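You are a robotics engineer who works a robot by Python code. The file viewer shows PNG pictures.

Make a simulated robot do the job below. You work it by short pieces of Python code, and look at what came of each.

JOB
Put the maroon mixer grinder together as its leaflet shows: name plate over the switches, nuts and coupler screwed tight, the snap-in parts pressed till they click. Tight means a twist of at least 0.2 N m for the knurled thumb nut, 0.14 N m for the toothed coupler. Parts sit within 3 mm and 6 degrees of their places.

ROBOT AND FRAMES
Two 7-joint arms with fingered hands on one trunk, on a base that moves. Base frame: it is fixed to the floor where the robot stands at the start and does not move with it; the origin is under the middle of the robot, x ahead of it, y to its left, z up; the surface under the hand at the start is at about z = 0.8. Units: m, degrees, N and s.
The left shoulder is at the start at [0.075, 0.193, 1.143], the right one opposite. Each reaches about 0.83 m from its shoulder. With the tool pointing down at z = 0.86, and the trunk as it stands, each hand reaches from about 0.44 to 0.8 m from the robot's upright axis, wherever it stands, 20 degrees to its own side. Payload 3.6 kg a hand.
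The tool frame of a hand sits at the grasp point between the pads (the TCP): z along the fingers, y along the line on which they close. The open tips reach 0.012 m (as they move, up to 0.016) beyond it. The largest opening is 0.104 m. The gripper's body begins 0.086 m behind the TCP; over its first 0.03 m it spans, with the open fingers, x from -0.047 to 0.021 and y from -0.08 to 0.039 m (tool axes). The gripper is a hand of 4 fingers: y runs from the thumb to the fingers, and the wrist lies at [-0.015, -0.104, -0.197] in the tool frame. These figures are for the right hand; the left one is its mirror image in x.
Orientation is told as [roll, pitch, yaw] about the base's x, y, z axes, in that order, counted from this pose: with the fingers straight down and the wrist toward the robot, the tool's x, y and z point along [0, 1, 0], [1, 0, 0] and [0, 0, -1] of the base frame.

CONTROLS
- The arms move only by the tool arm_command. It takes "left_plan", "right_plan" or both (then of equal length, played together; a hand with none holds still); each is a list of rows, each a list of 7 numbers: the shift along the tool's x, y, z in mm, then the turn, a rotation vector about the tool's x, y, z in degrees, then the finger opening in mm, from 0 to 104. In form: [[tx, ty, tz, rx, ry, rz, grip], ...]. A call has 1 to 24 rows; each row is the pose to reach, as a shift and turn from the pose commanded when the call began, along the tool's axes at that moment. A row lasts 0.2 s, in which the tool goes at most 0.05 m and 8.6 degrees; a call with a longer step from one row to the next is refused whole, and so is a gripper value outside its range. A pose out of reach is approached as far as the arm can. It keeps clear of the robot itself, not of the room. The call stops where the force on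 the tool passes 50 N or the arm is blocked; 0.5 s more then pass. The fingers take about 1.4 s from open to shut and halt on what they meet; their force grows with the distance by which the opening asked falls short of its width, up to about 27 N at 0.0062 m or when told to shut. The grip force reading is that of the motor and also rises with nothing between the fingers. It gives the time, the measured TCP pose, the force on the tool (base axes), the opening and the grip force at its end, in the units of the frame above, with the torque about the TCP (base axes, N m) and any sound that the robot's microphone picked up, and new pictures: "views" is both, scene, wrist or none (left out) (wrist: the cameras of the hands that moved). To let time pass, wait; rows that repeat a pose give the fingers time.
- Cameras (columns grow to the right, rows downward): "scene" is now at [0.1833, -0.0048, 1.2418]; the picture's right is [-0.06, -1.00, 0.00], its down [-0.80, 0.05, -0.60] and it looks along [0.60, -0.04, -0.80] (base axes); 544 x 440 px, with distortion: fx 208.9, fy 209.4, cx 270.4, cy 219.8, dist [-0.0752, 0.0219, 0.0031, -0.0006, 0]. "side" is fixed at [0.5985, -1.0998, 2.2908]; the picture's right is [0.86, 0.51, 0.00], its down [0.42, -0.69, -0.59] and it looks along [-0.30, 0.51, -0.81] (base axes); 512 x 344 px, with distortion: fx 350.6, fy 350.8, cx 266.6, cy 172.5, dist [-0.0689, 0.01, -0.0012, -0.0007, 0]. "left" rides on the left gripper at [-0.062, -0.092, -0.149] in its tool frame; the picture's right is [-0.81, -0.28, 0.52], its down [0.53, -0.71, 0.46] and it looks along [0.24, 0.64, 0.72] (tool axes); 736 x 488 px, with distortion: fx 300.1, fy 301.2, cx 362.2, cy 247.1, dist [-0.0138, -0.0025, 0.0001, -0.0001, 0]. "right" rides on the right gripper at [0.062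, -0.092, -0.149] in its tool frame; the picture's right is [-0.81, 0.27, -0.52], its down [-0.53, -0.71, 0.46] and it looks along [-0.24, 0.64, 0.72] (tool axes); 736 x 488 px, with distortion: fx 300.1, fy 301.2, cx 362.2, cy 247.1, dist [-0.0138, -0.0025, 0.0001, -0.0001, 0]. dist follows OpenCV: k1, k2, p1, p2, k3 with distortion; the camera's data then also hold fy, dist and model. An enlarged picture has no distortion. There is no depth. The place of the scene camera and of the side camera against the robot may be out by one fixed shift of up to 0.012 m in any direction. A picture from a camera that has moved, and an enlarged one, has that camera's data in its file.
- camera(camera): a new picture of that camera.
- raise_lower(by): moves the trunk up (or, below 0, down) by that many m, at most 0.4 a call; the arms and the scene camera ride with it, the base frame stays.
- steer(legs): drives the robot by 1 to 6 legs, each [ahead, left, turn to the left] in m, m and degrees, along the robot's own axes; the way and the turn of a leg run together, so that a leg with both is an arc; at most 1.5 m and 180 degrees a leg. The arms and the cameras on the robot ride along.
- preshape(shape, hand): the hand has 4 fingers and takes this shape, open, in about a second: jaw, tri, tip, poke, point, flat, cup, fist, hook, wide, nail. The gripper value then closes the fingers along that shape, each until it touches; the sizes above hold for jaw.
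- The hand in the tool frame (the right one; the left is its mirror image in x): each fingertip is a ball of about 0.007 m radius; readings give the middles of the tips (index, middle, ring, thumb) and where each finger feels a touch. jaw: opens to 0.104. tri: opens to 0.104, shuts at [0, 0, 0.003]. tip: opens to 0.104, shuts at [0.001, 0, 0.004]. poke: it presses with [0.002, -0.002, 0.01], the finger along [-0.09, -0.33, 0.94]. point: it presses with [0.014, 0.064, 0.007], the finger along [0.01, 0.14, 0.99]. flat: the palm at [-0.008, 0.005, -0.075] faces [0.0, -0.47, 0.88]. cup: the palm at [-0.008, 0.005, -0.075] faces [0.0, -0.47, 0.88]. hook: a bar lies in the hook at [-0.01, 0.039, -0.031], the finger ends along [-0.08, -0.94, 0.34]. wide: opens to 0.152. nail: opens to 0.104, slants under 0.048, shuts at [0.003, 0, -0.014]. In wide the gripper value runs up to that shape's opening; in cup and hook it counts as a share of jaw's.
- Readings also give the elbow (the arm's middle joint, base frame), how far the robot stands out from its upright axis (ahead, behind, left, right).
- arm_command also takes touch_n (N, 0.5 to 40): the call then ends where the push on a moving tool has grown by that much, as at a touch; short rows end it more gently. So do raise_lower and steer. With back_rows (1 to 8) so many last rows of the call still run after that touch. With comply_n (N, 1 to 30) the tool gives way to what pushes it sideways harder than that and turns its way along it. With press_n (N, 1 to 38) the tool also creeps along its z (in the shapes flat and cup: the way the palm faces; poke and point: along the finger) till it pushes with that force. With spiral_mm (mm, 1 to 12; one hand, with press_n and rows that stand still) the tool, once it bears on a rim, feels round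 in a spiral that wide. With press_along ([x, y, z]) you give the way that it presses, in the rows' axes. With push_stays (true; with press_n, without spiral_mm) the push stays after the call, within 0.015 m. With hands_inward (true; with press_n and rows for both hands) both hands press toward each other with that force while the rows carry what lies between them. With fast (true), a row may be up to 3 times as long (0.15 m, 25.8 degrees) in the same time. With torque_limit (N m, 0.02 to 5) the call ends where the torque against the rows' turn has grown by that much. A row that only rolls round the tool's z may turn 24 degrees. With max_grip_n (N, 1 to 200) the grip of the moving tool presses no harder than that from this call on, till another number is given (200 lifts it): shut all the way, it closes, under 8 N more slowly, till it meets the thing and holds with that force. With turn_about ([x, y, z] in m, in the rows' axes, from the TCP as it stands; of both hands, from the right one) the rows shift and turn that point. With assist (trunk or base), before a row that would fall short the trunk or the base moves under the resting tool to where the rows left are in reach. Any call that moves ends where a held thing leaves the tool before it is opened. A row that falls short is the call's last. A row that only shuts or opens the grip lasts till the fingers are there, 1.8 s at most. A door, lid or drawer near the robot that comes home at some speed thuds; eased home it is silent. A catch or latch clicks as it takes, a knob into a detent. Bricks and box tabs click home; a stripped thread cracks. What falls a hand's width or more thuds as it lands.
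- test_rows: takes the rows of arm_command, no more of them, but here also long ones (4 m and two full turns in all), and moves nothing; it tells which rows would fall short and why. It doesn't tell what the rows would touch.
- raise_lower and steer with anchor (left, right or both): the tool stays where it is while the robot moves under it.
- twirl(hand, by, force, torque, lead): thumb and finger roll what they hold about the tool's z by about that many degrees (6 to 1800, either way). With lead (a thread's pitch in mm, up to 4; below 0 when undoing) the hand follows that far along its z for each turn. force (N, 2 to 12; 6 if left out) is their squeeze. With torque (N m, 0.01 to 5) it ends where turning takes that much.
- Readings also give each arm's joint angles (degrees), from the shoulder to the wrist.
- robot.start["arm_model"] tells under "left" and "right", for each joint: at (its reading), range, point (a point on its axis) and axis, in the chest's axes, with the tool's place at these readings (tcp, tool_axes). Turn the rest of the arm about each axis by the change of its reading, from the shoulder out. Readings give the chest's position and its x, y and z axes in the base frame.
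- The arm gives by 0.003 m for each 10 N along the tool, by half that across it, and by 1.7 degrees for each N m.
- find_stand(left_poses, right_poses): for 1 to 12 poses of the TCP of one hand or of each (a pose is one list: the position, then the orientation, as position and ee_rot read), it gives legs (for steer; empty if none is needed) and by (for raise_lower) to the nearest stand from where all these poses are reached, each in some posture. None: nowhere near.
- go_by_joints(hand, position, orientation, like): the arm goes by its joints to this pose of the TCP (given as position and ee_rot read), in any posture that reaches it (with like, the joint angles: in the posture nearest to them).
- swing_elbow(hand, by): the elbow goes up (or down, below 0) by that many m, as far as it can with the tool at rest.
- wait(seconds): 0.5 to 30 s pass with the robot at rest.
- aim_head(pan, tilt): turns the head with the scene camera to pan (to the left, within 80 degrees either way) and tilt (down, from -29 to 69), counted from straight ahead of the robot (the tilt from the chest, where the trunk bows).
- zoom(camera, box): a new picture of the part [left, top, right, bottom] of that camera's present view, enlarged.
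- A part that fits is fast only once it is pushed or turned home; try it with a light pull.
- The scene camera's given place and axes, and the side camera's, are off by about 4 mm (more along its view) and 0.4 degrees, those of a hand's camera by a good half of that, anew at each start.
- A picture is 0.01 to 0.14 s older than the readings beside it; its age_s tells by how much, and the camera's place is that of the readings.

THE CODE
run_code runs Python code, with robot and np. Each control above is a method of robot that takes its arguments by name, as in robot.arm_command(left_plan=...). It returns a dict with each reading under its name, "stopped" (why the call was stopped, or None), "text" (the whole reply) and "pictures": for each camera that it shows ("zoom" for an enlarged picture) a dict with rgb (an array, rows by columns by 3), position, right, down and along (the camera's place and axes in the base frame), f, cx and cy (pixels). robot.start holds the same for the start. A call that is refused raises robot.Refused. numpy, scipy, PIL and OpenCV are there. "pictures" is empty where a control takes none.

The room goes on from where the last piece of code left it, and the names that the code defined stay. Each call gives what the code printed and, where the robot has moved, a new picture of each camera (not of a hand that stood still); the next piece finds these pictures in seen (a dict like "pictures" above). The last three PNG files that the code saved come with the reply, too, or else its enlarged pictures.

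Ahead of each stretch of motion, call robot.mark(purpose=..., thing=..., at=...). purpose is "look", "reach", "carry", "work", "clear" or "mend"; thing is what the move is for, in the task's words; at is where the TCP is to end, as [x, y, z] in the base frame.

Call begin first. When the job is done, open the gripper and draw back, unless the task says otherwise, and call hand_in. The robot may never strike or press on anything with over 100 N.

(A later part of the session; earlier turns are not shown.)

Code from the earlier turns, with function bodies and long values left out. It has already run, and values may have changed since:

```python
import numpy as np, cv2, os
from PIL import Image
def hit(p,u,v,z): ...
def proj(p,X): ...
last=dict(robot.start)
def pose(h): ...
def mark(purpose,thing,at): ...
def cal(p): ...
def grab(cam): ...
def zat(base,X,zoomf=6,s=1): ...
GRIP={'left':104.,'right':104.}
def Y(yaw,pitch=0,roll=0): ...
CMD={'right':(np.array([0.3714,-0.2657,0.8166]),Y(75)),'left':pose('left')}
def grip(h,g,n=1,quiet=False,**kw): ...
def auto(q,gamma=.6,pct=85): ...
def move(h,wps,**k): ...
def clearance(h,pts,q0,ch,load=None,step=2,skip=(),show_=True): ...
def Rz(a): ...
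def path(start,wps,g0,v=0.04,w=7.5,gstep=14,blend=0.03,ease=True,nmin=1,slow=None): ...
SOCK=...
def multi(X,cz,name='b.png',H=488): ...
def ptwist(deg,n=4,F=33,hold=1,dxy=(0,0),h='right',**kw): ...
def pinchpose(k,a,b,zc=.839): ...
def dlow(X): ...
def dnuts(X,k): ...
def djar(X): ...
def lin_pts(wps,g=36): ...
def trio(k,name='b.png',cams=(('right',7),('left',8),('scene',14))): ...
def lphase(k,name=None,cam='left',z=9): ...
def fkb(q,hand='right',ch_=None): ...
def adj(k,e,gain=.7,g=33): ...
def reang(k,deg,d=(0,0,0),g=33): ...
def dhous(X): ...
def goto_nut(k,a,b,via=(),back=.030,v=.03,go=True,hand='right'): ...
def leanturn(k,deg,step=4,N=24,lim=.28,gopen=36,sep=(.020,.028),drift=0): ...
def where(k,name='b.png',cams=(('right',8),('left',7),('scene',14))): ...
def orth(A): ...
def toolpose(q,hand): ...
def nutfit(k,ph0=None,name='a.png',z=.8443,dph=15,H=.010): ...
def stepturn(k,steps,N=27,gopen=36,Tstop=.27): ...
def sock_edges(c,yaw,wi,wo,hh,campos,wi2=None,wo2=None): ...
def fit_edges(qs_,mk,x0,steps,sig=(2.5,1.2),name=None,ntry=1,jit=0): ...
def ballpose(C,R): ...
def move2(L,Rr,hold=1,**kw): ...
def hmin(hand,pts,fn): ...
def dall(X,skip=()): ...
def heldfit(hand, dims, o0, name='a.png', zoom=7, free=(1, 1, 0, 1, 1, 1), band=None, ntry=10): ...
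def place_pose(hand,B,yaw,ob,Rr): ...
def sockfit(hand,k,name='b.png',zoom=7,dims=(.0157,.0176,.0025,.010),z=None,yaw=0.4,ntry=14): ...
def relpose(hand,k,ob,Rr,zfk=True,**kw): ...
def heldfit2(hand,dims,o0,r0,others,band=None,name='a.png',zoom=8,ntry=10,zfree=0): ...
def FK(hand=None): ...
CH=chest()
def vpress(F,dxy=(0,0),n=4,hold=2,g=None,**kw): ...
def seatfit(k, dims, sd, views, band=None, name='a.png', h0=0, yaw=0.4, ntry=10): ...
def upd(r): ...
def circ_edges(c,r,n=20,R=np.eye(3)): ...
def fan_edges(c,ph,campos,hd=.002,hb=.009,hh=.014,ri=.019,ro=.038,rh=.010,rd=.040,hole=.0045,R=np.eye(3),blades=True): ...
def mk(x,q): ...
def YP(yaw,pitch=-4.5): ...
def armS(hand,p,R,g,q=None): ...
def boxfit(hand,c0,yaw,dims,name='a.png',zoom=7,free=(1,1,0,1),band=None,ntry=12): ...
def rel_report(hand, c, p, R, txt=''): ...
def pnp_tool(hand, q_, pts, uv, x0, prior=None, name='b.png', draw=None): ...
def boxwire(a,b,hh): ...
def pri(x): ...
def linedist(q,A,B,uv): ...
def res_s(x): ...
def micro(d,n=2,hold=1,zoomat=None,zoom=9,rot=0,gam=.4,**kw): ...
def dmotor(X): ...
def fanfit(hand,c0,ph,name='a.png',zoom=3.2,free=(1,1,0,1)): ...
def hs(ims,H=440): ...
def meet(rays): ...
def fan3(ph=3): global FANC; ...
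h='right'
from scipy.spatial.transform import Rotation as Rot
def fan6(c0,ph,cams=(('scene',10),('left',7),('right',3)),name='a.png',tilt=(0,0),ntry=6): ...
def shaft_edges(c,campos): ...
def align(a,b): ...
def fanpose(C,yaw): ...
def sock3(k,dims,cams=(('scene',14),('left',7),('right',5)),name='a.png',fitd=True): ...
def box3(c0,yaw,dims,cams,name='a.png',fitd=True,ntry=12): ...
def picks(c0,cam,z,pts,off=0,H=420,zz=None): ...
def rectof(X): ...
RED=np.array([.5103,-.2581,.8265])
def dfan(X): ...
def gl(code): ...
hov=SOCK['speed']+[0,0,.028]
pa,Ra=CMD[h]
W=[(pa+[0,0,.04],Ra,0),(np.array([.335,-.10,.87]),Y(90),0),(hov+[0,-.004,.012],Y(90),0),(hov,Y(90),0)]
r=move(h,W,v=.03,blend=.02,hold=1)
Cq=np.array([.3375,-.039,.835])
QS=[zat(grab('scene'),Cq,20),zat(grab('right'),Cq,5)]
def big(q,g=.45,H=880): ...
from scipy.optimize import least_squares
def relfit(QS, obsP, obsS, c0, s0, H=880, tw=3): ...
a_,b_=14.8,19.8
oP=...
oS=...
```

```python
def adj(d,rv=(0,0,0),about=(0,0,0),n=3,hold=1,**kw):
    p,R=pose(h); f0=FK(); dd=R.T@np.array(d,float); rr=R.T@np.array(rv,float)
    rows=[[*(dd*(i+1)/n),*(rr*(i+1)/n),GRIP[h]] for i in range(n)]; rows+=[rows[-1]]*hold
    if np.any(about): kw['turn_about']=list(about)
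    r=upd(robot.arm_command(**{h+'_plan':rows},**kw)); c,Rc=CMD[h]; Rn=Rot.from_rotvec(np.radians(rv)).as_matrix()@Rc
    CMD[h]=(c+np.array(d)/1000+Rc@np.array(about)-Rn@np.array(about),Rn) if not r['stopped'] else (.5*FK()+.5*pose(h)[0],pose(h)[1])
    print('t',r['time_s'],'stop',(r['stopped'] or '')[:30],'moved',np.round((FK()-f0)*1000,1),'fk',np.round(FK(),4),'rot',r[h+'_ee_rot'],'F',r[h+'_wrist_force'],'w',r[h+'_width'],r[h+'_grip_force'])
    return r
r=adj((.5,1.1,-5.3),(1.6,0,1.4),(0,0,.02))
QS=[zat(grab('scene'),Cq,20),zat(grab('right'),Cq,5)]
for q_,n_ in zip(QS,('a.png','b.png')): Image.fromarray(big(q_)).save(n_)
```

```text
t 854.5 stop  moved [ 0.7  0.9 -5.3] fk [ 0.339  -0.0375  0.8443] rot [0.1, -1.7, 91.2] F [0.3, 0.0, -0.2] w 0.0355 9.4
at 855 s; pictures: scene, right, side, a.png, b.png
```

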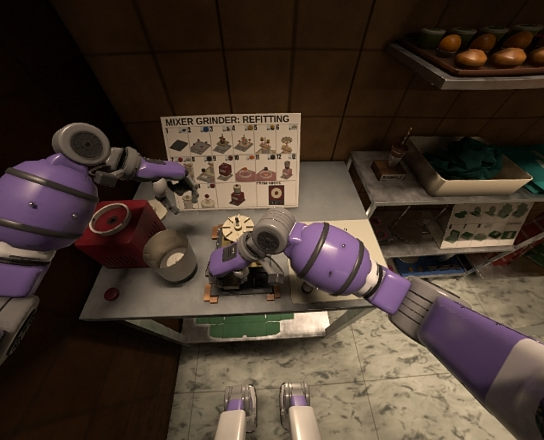

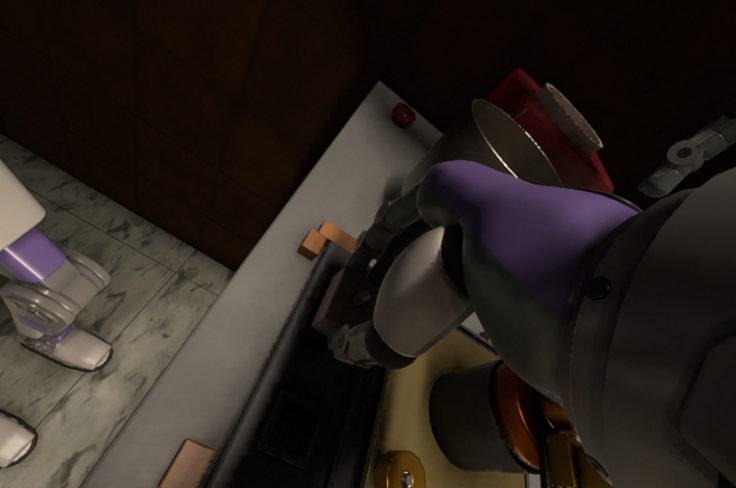

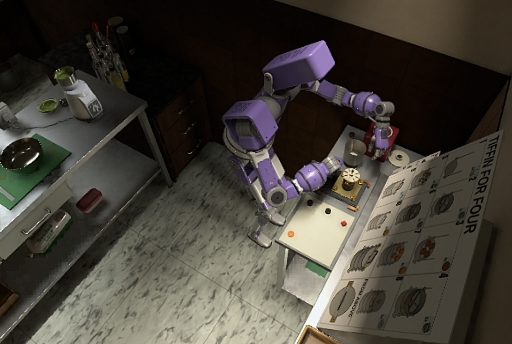

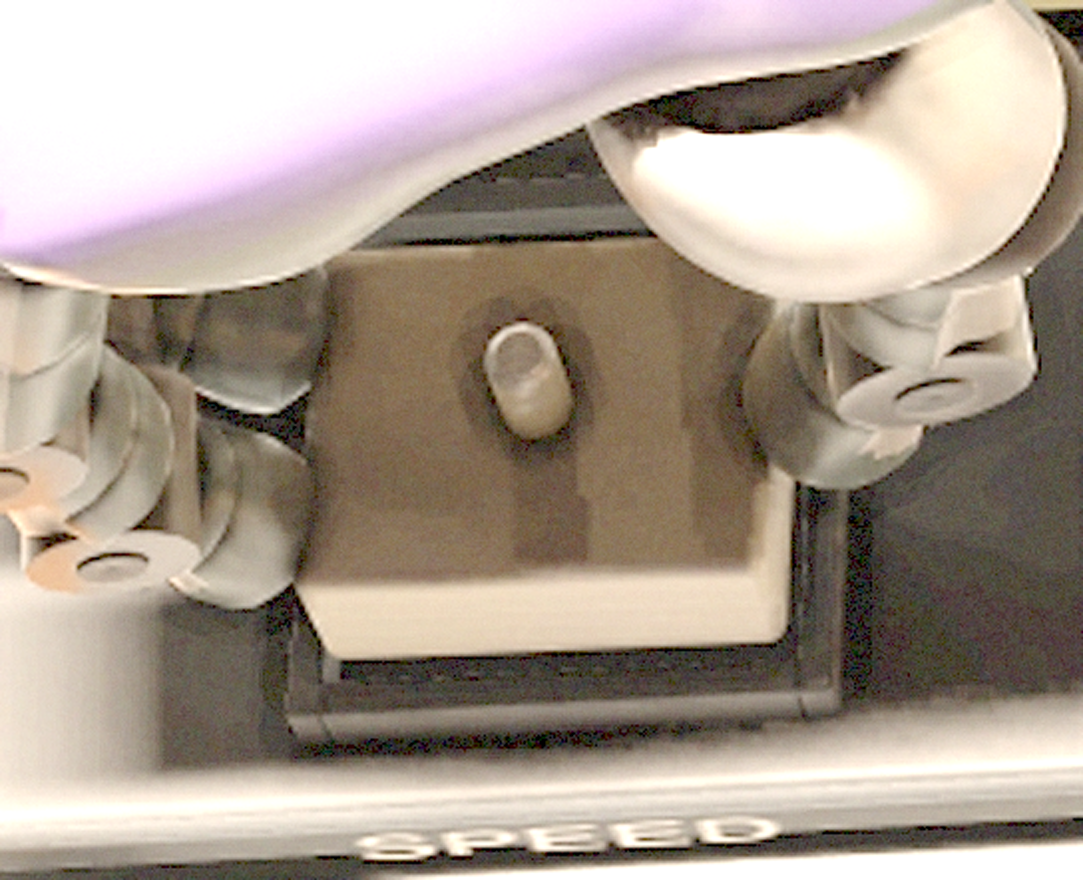

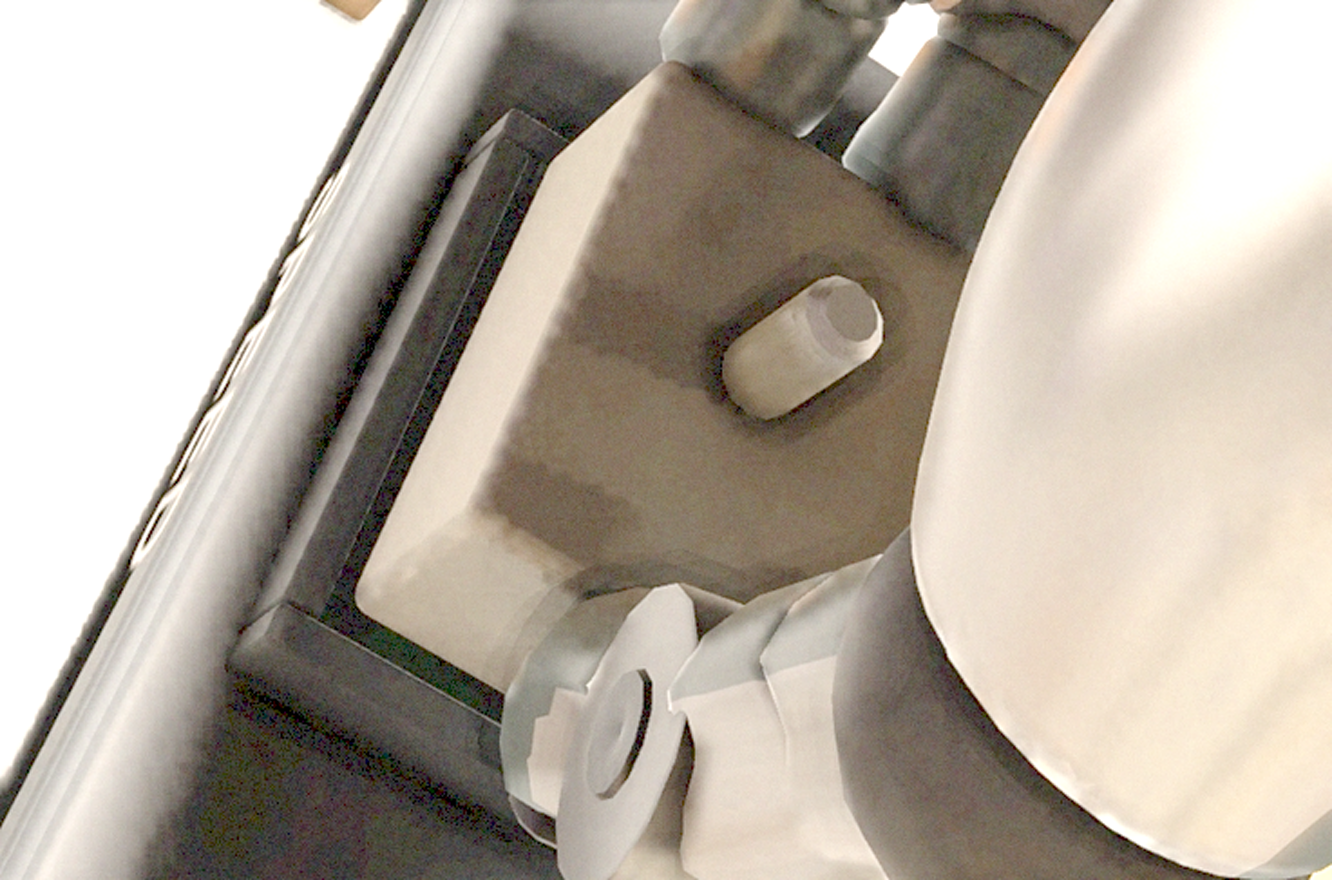

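```python
oP=[[((-a_,b_,0),(330,661)),((-a_,-b_,0),(786,642)),((-a_,b_,19.8),(295,587)),((0,0,32),(520,352))],
    [((-a_,b_,19.8),(668,59)),((-a_,b_,0),(548,164)),((-a_,-b_,0),(352,602)),((-a_,-b_,19.8),(472,510)),((0,0,32),(850,311))]]
oS=[[((-15.8,20.8,0),(322,683)),((-15.8,-20.8,0),(798,660)),((-18.7,23.6,0),(285,720)),((-18.7,-23.6,0),(836,694))],
    [((-18.7,23.6,0),(514,108)),((-15.8,20.8,0),(527,154)),((-15.8,-20.8,0),(319,617)),((-18.7,-23.6,0),(258,636))]]
d_,r_=relfit(QS,oP,oS,SOCK['speed']+[0,0,.002],SOCK['speed'])
```

```text
part bottom - seat (mm) [0.51 0.21 1.02] rot [ 0.  -0.5 -0.3] seat yaw -0.0 cam off [ 0.8 -0.3  1.7 -1.1] rms 0.25
at 855 s; pictures: none, as the robot has not moved
```

```python
mark('work','speed switch',SOCK['speed']+[0,0,.0135])
r=adj((-.4,-.1,-9),n=6,hold=0,touch_n=7)
print(r['right_touch'])
QS=[zat(grab('scene'),Cq,20),zat(grab('right'),Cq,5)]
Image.fromarray(hs([big(q_) for q_ in QS],600)).save('a.png')
```

```text
t 856.1 stop  moved [-1.7 -1.4 -8.2] fk [ 0.3373 -0.0388  0.836 ] rot [0.0, -1.7, 91.2] F [1.7, 1.7, 1.0] w 0.0312 10.2
[[0.01, 0.0187, 0.0038], [-0.0098, 0.0193, 0.0034], None, [0.0001, -0.0219, 0.0026]]
at 856 s; pictures: scene, right, side, a.png
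```

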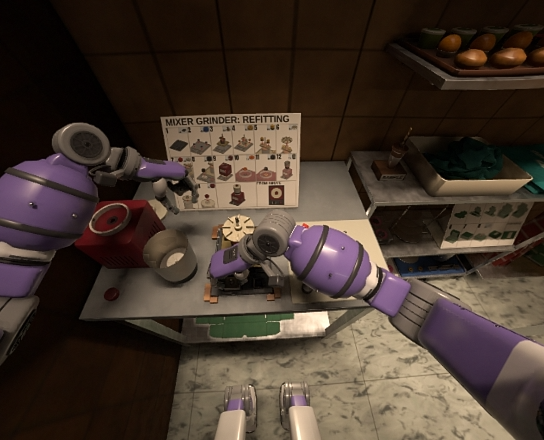

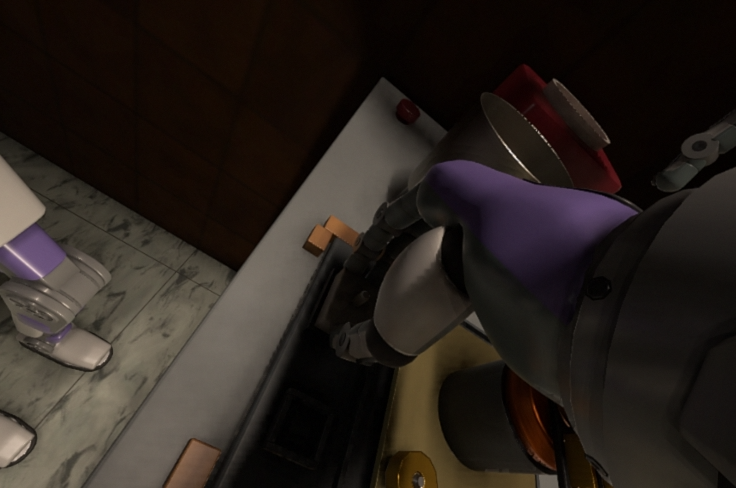

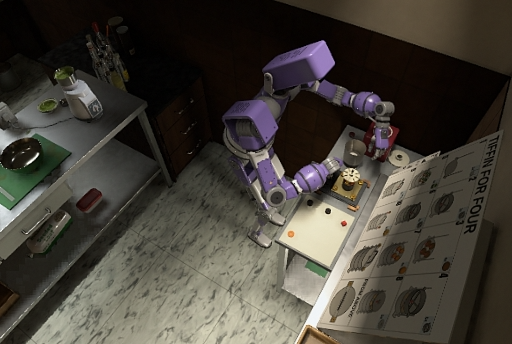

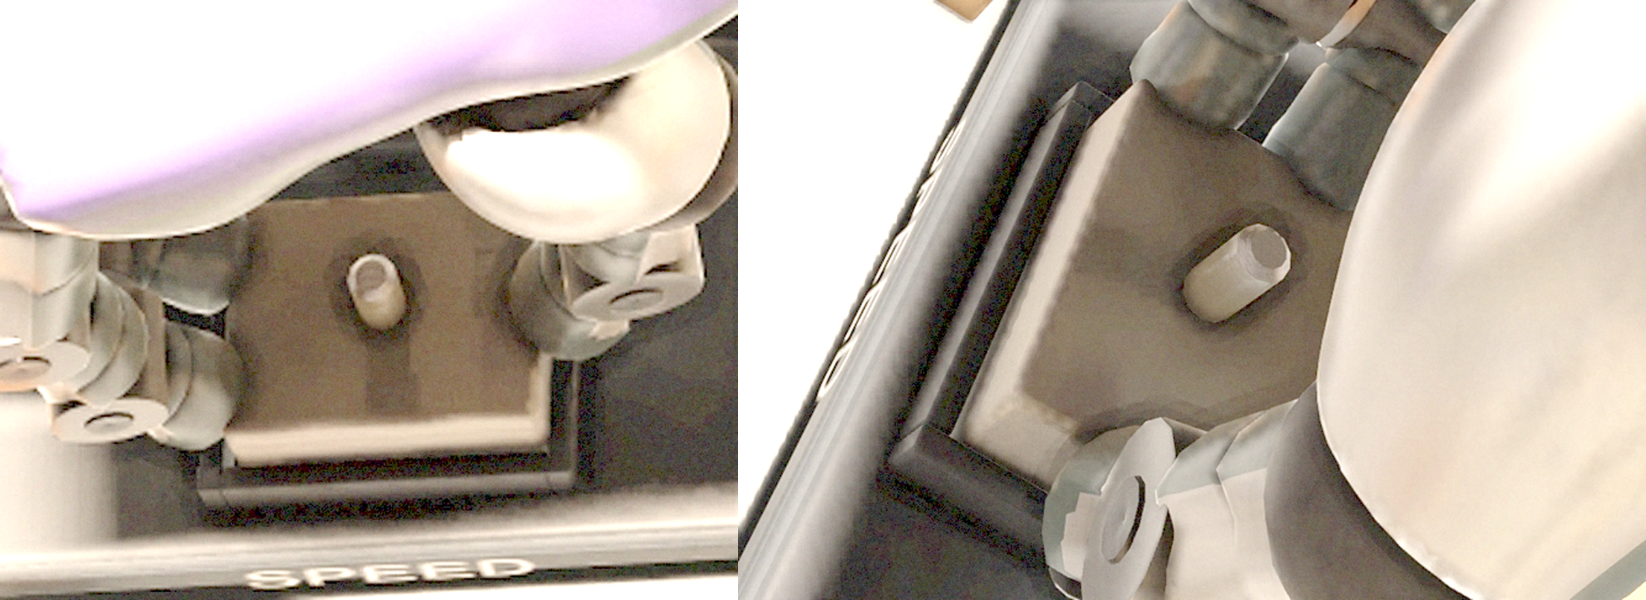

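```python
r=adj((.5,.5,-4.5),n=4,hold=1,touch_n=9)
print(r['right_touch'],r['right_fingertips'])
QS=[zat(grab('scene'),Cq,20),zat(grab('right'),Cq,5)]
Image.fromarray(hs([big(q_) for q_ in QS],600)).save('a.png')
```

```text
*** HEARD snap at 857.2
t 857.2 stop  moved [ 1.   1.8 -2.7] fk [ 0.3384 -0.037   0.8334] rot [-0.3, -1.7, 91.2] F [1.9, -0.5, 7.9] w 0.0326 10.1
[[0.0093, 0.0186, 0.0028], [-0.0088, 0.0189, 0.004], None, [0.0006, -0.0207, 0.0032]] [[0.0078, 0.0232, 0.0034], [-0.009, 0.0225, 0.0035], [-0.0244, -0.0043, -0.0655], [-0.0007, -0.0248, 0.0027]]
at 857 s; pictures: scene, right, side, a.png
```

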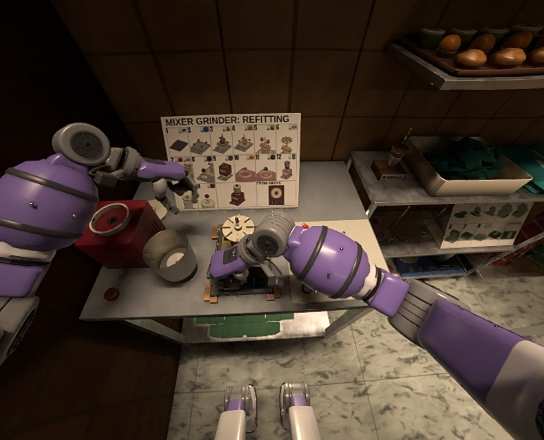

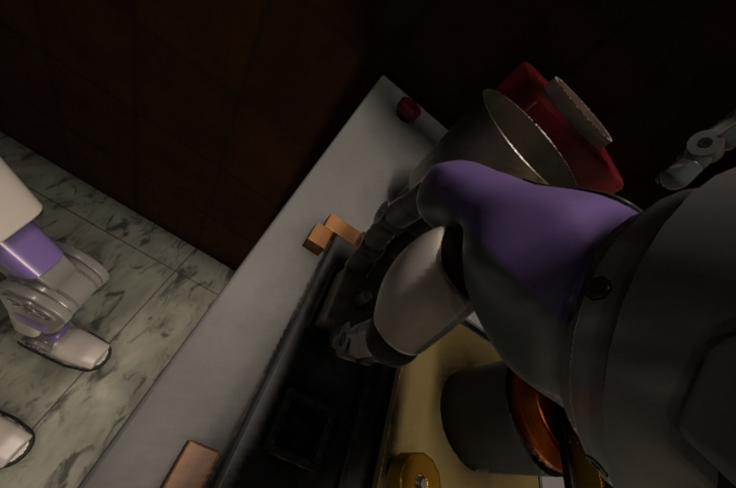

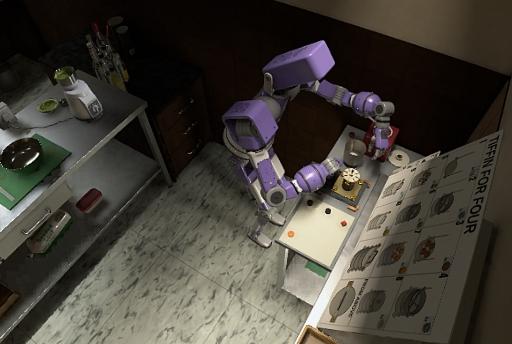

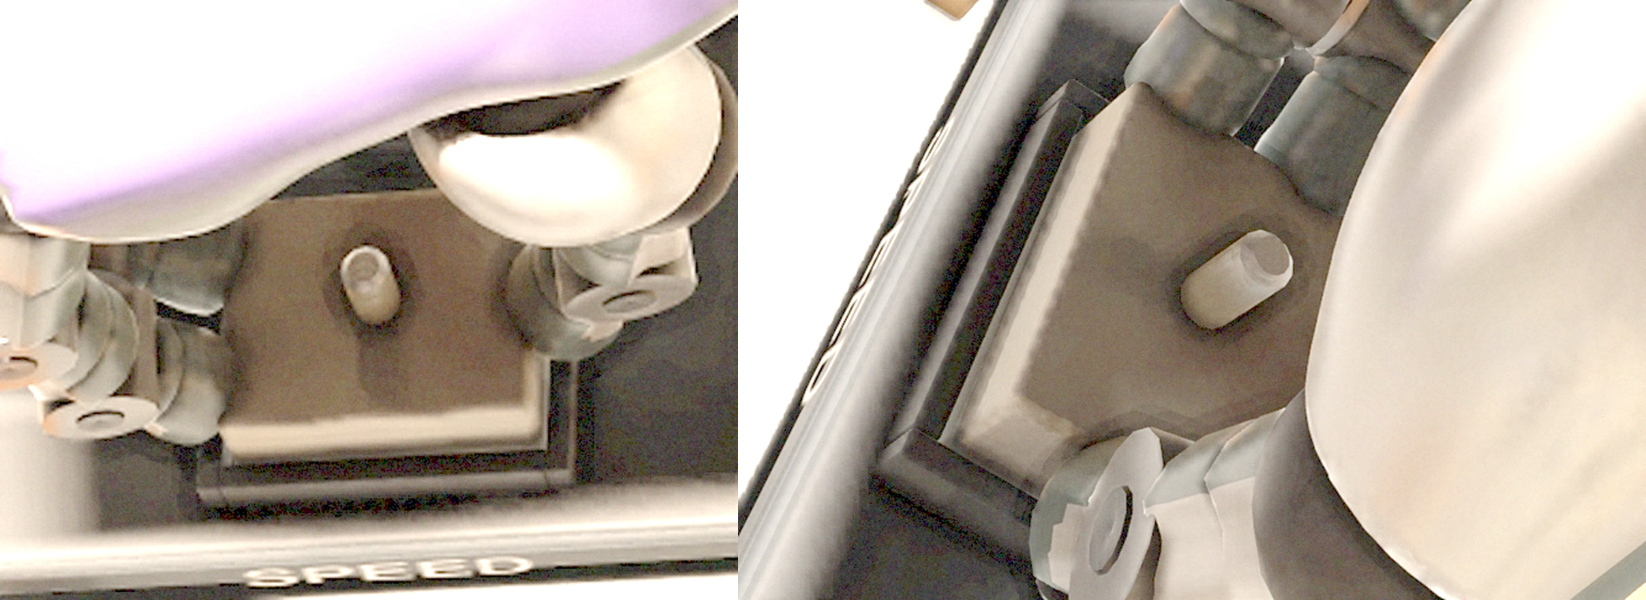

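```python
mark('work','speed switch',pose(h)[0]+[0,0,.003])
r=adj((0,0,4.0),n=3,hold=2)
print([l for l in r['text'].split('\n') if 'mean' in l],r['right_touch'])
pa,Ra=(.5*FK()+.5*pose(h)[0],pose(h)[1])
W=[(pa+[0,0,.04],Ra,54),(np.array([.338,-.16,.882]),Y(80),54),(np.array([.42,-.25,.882]),YP(62,-3),54),(RED+[0,0,.045],YP(53,-4.5),54)]
pts=path((pa,Ra),W,54,v=.04,blend=.03); o=clearance(h,pts,np.array(last['right_joint angles']),CH,step=2)
QS=[zat(grab('scene'),Cq,20),zat(grab('right'),Cq,5)]
Image.fromarray(hs([big(q_) for q_ in QS],600)).save('a.png')
```

```text
t 858.3 stop  moved [ 0.4 -0.6  1.6] fk [ 0.3388 -0.0376  0.835 ] rot [0.0, -1.5, 91.2] F [0.8, 0.7, -2.8] w 0.032 9.8
['left_mean force: [-0.3, 0.07, 0.15]', 'right_mean force: [0.94, 0.63, -1.82]'] [[0.0095, 0.0196, 0.0035], [-0.0075, 0.0187, 0.0035], None, [0.0, -0.0208, 0.0036]]
0 [ 0.338 -0.037  0.855] [ 48  20 -58 106  55 -70 -30] e0 m38 elb [ 0.21 -0.39  1.01] fan/palm 23
2 [ 0.338 -0.087  0.878] [ 46  28 -54 115  56 -72 -26] e0 m29 elb [ 0.19 -0.43  1.02] fan/mcp 20
4 [ 0.342 -0.156  0.882] [ 42  39 -48 121  60 -69 -25] e0 m23 elb [ 0.17 -0.49  1.03] fan/ringf 45
6 [ 0.384 -0.21   0.882] [ 39  45 -41 117  64 -63 -25] e0 m27 elb [ 0.15 -0.52  1.05] motor/pip 62
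8 [ 0.437 -0.251  0.88 ] [ 40  46 -37 108  66 -59 -25] e0 m36 elb [ 0.15 -0.52  1.06] motor/pip 94
10 [ 0.498 -0.257  0.873] [ 46  40 -37  96  65 -58 -27] e0 m48 elb [ 0.18 -0.5   1.05] table/pip 96
11 [ 0.51  -0.258  0.872] [ 47  39 -37  93  65 -58 -27] e0 m51 elb [ 0.19 -0.49  1.05] leaf/tip 88
  min: wall/pip@0 349, back/ringf@11 307, leaf/tip@11 88, housing/pip@0 188, jar/pip@0 49, table/pip@0 75, motor/ringf@2 44, fan/mcp@2 20, trunk/@0 152 | margin 23 err 0.0
at 858 s; pictures: scene, side, a.png
```

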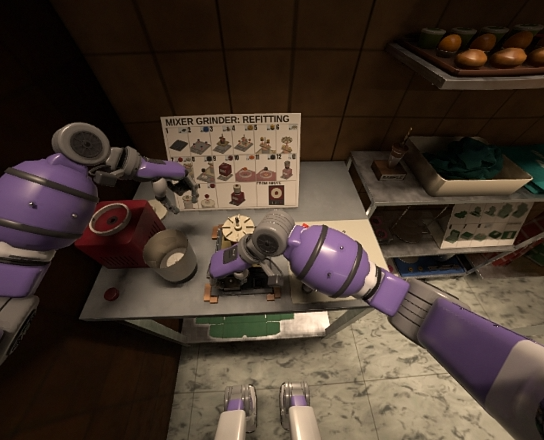

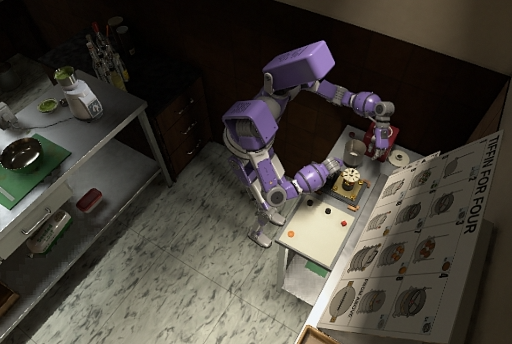

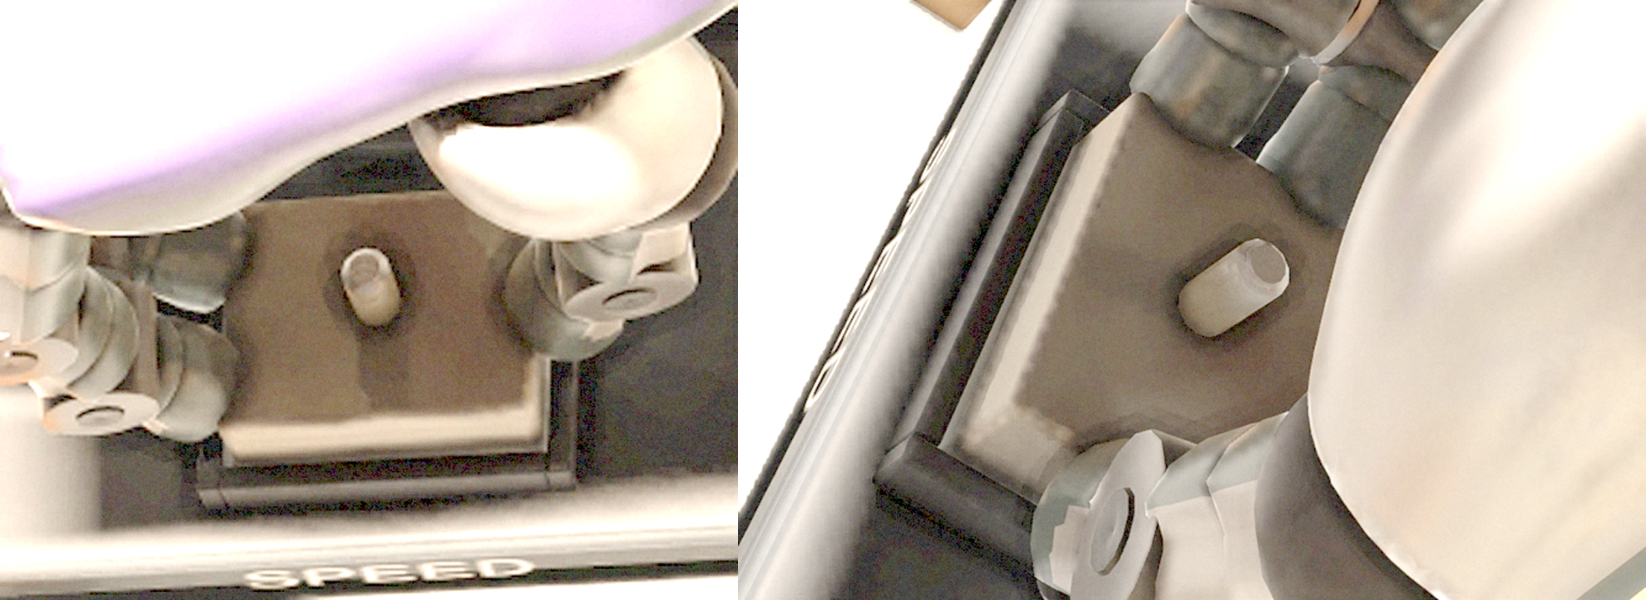

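```python
mark('clear','speed switch',pa+[0,0,.04])
grip(h,52,quiet=True); CMD[h]=(.5*FK()+.5*pose(h)[0],pose(h)[1])
mark('reach','red switch',RED)
r=move(h,W,v=.04,blend=.02)
r=upd(robot.preshape(shape='tip',hand=h)); GRIP[h]=104; print(r['right_fingertips'],r['right_width'],r['time_s'])
q_=zat(grab(h),RED-[0,0,.01],7); Image.fromarray(big(q_,.7)).save('a.png')
multi(SOCK['speed']+[0,-.03,.005],(('scene',9),('left',4)),'c.png',440)
```

```text
t=862.4 stop=None pos=[0.5136, -0.258, 0.8691] rot=[0.0, -4.4, 53.3] F=[0.1, -0.4, -0.7] T=[0.02, -0.06, -0.03] w=0.0531 g=0.0
   q=[48.1, 38.3, -37.5, 91.8, 65.2, -57.9, -27.7] elbow=[0.1905, -0.4894, 1.0515]
   > right joints allow a turn about the tool's z of: [230.0, -140.0]
   meas-cmd [ 3.3  0.1 -2.4]
[[0.0, 0.0579, 0.0027], [-0.008, -0.0031, -0.0443], [-0.0256, -0.0072, -0.0563], [0.0007, -0.0595, 0.0012]] 0.0914 863.3
at 867 s; pictures: scene, right, side, a.png, c.png
```

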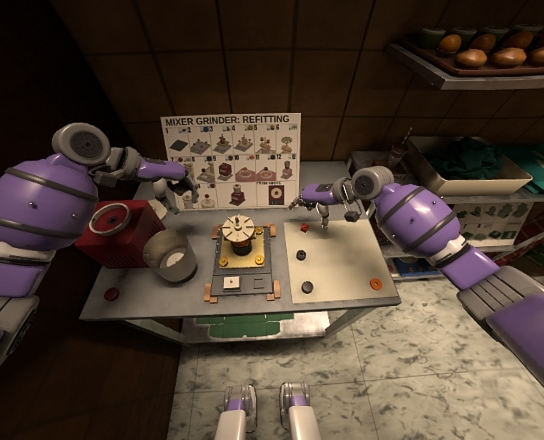

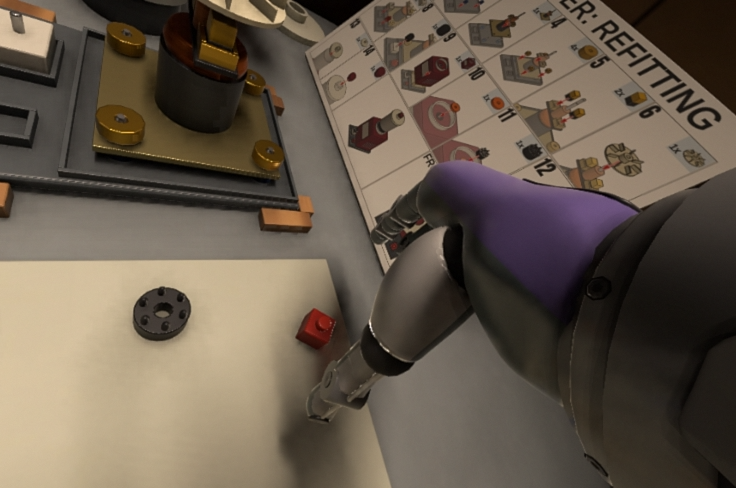

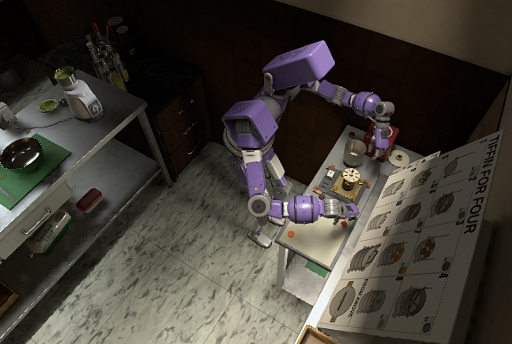

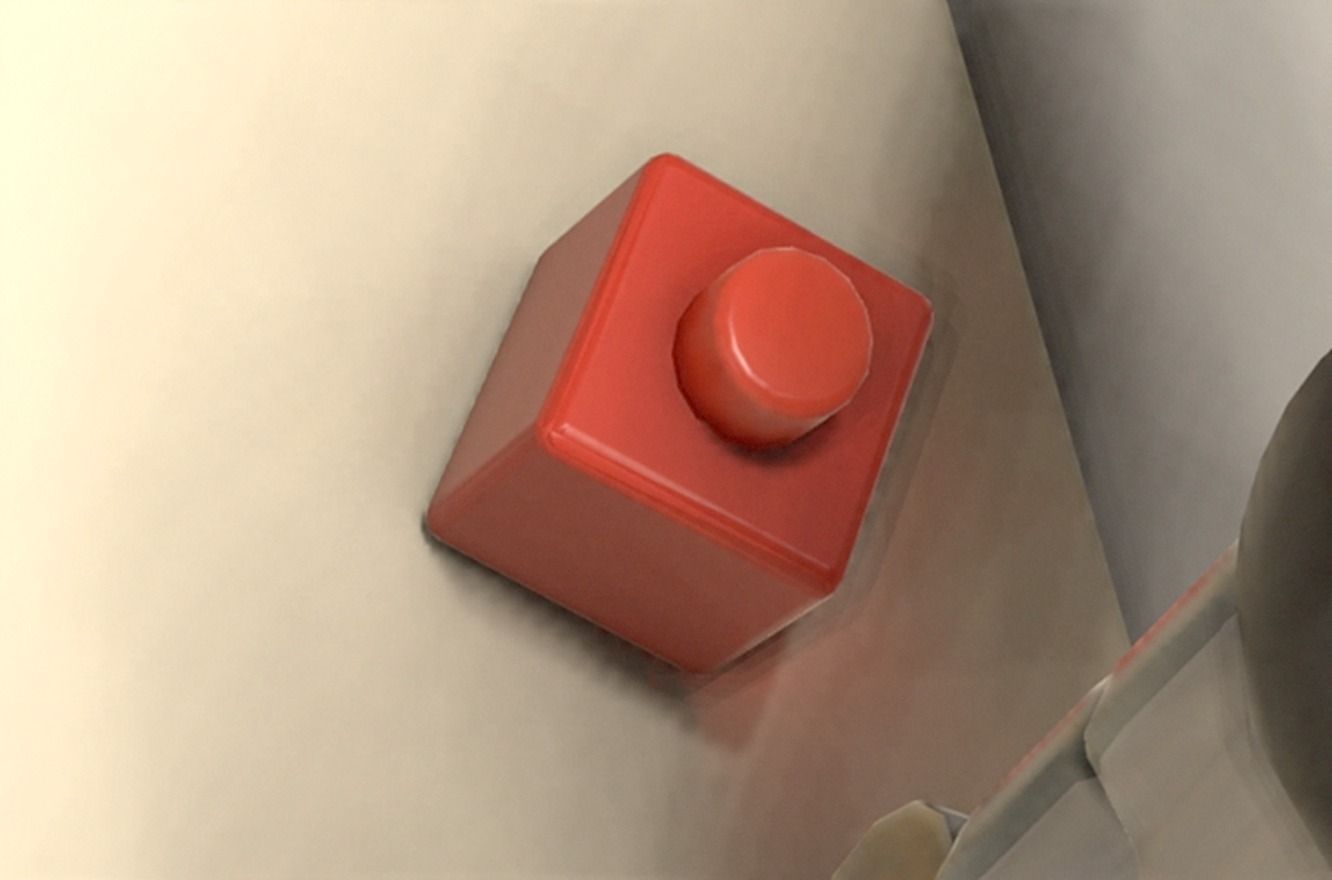

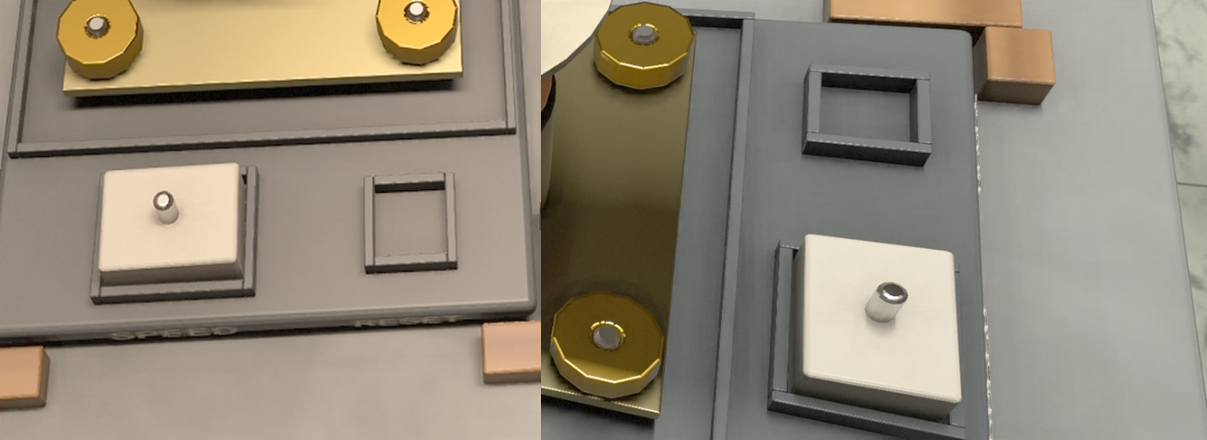

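```python
q=cal(q_); pp,Rp=toolpose(q_,h); s_=q['rgb'].shape[0]/880
Xc=np.array([hit(q,u*s_,v*s_,.8265) for u,v in [(664,147),(939,302),(833,600),(536,440)]]); print(rectof(Xc))
Xb=np.array([hit(q,u*s_,v*s_,.8065) for u,v in [(537,258),(422,529),(704,681)]]); print(np.round(Xb-Xc[[0,3,2]],4))
for zt in (.8245,.8255): 
    X2=np.array([hit(q,u*s_,v*s_,zt) for u,v in [(664,147),(939,302),(833,600),(536,440)]]); print(zt,rectof(X2),np.round(Xb-X2[[0,3,2]],4)[:,:2].mean(0))
e=rel_report(h,Xc.mean(0),pp,Rp); print(pp,pose(h)[0],FK())
B2=box3(RED-[0,0,.001],-37,(19.6,19.6,18.5),(('scene',16),('left',12)),'a.png',fitd=False)
```

```text
(array([ 0.5108, -0.2571,  0.8265]), [19.0, 19.6, 19.1, 19.5], [-36.5, -127.2, 143.3, 52.6])
[[ 0.0011  0.0006 -0.02  ]
 [ 0.0019  0.0011 -0.02  ]
 [ 0.002   0.0008 -0.02  ]]
0.8245 (array([ 0.512 , -0.2566,  0.8245]), [19.2, 19.8, 19.3, 19.7], [-36.5, -127.2, 143.3, 52.6]) [0.0006 0.0003]
0.8255 (array([ 0.5114, -0.2569,  0.8255]), [19.1, 19.7, 19.2, 19.6], [-36.5, -127.2, 143.3, 52.6]) [0.0011 0.0006]
thing - pinch point (base, mm) [ -2.8  -0.7 -39.6] in tool [ 1.9 -5.2 39.3]  z [0.8714 0.8693 0.8689]
[ 0.5134 -0.2573  0.8714] [ 0.5134 -0.258   0.8693] [ 0.5133 -0.2581  0.8689]
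scene [  0.54  -0.41 -34.97  19.6   19.6   18.5 ] 3.43
left [  0.98   0.47 -38.42  19.6   19.6   18.5 ] 2.25
[ 0.5116 -0.2588  0.8245]
at 871 s; pictures: a.png
```

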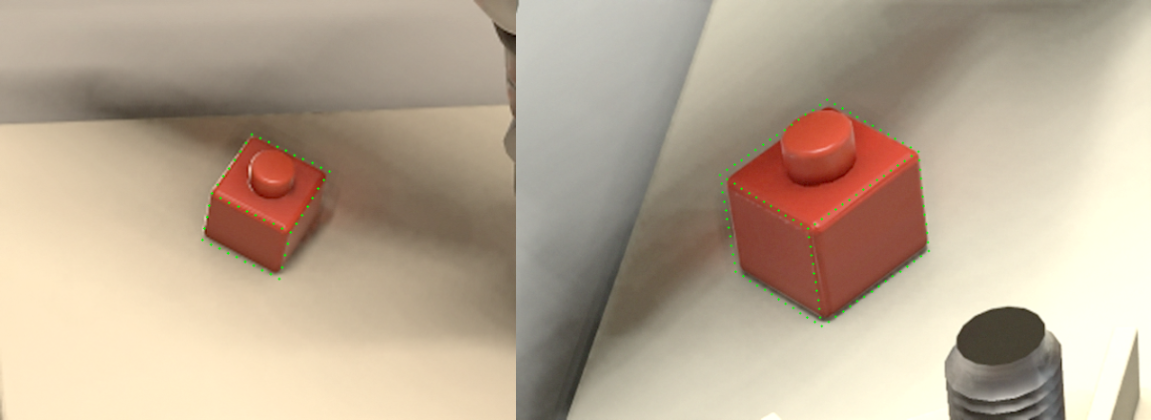

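```python
RED=np.array([.5116,-.2575,.8245])
X2=np.array([hit(q,u*s_,v*s_,.8245) for u,v in [(664,147),(939,302),(833,600),(536,440)]]); e=rel_report(h,X2.mean(0),pp,Rp)
Rr_=YP(53,-4.5); now=.5*FK()+.5*pose(h)[0]; tgt=np.array([now[0]+e[0],now[1]+e[1],.8252]); print(tgt)
CMD[h]=(now,pose(h)[1])
r=move(h,[(tgt+[0,0,.02],Rr_,50),(tgt,Rr_,34)],v=.015,gstep=18,hold=1)
print(FK(),r['right_fingertips'])
e,ry=boxfit(h,RED,-36.7,(.0196,.0196,.018),name='b.png',zoom=7)
multi(RED,(('scene',14),('left',10)),'c.png',420)
```

```text
thing - pinch point (base, mm) [ -1.6  -0.2 -41.6] in tool [ 1.3 -4.3 41.4]  z [0.8714 0.8693 0.8689]
[ 0.5117 -0.2582  0.8252]
t=874.7 stop=None pos=[0.5105, -0.2585, 0.8289] rot=[-0.1, -4.5, 53.3] F=[-0.2, 0.6, 0.1] T=[0.03, 0.01, 0.01] w=0.0364 g=0.1
   q=[45.5, 36.3, -38.4, 86.6, 65.2, -53.0, -32.6] elbow=[0.1861, -0.4777, 1.0404]
   > right joints allow a turn about the tool's z of: [210.0, -100.0]
   meas-cmd [-1.2 -0.3  3.7]
[ 0.5107 -0.2587  0.8274] [[-0.0003, 0.0223, 0.0038], [-0.0085, -0.0035, -0.0477], [-0.0256, -0.0072, -0.0563], [-0.0002, -0.0248, 0.0027]]
thing - pinch point (base, mm) [ 1.6  0.8 -0.2] in tool [-0.8  1.6  0.3] yaw -39.5 rel -92.7 score 2.39 z [0.8292 0.8289 0.8274]
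at 875 s; pictures: scene, right, side, b.png, c.png
```

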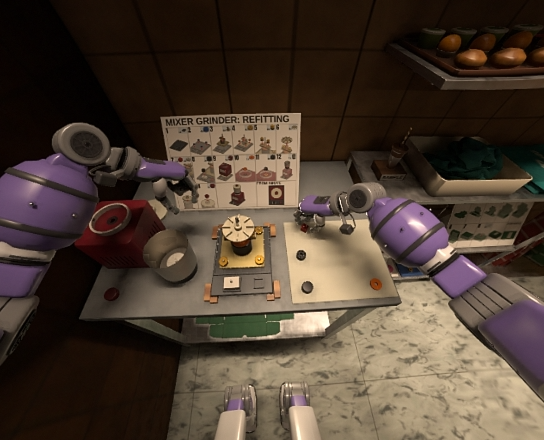

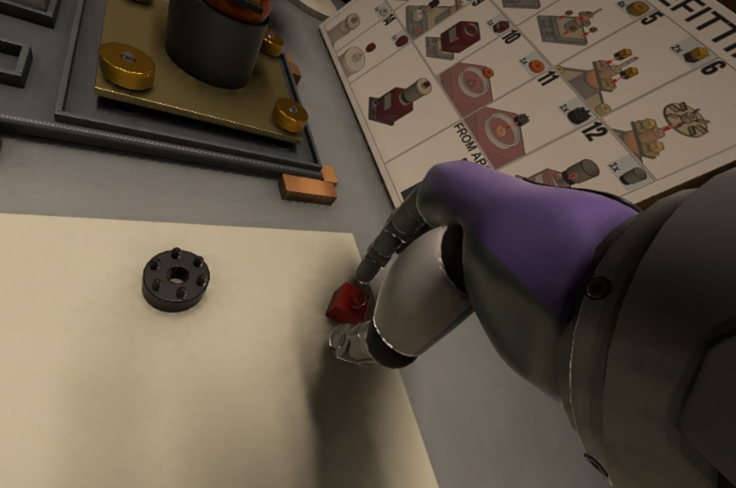

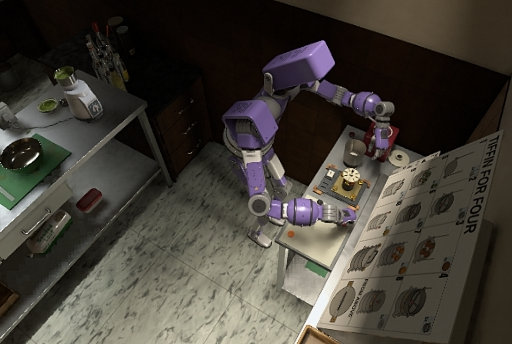

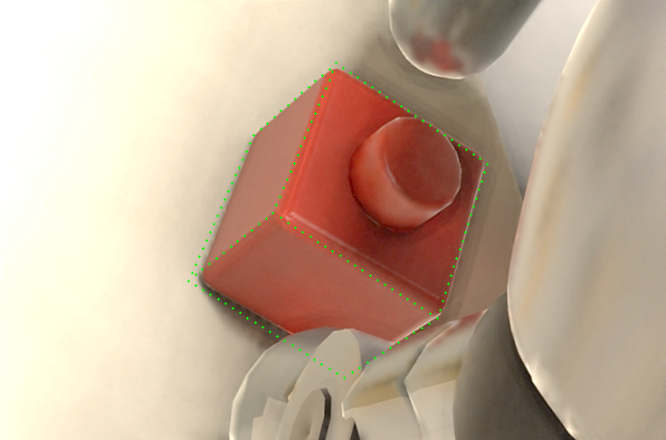

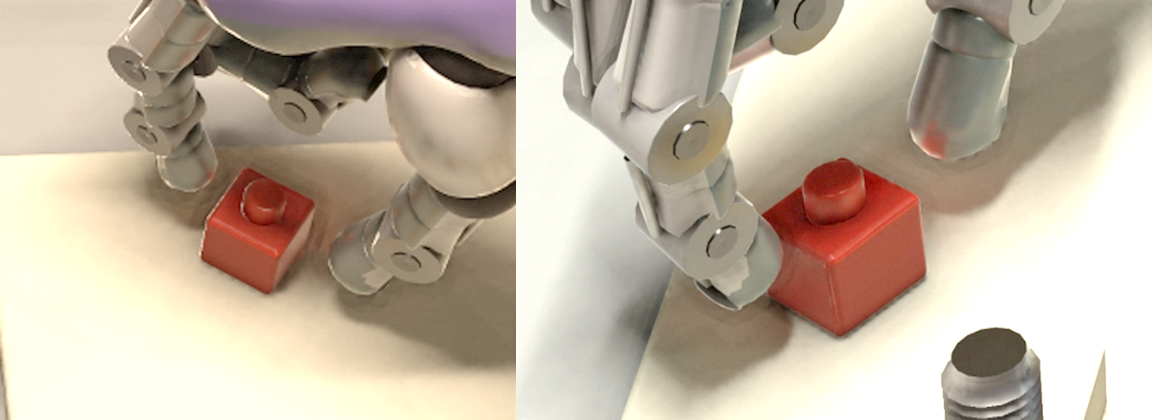

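```python
CMD[h]=(.5*FK()+.5*pose(h)[0],pose(h)[1])
r=adj((1.2,.6,-3.7),n=2,hold=1)
e,ry=boxfit(h,RED,-36.7,(.0192,.0196,.0175),name='b.png',zoom=7)
if abs((pose(h)[1].T@e)[0])<.0012 and .0022<e[2]<.0055:
    r=grip(h,0,max_grip_n=8)
    multi(RED,(('scene',14),('left',10),('right',7)),'c.png',420)
```

```text
t 875.5 stop  moved [ 0.2  0.4 -3.3] fk [ 0.5109 -0.2582  0.8241] rot [-0.1, -4.5, 53.3] F [0.6, -0.2, 0.1] w 0.0336 0.0
thing - pinch point (base, mm) [ 1.2 -0.4  3.3] in tool [-1.2  0.7 -3.3] yaw -39.5 rel -92.7 score 2.18 z [0.8257 0.825  0.8241]
t=877.0 stop=None pos=[0.5099, -0.2574, 0.825] rot=[-0.1, -4.5, 53.3] F=[0.5, 0.6, 0.3] T=[0.0, 0.02, 0.01] w=0.0169 g=8.3
   q=[45.4, 36.0, -38.5, 86.1, 65.0, -52.7, -32.9] elbow=[0.186, -0.4766, 1.0396]
   > right_touch: [[-0.0003, 0.0094, 0.0037], -, -, [-0.0004, -0.0101, 0.0032]]
   > right joints allow a turn about the tool's z of: [210.0, -90.0]
   tips [[0.0008, 0.0149, 0.0037], [-0.0087, -0.0028, -0.0511], [-0.026, -0.0064, -0.06], [0.0, -0.016, 0.0022]]
at 877 s; pictures: scene, right, side, b.png, c.png
```

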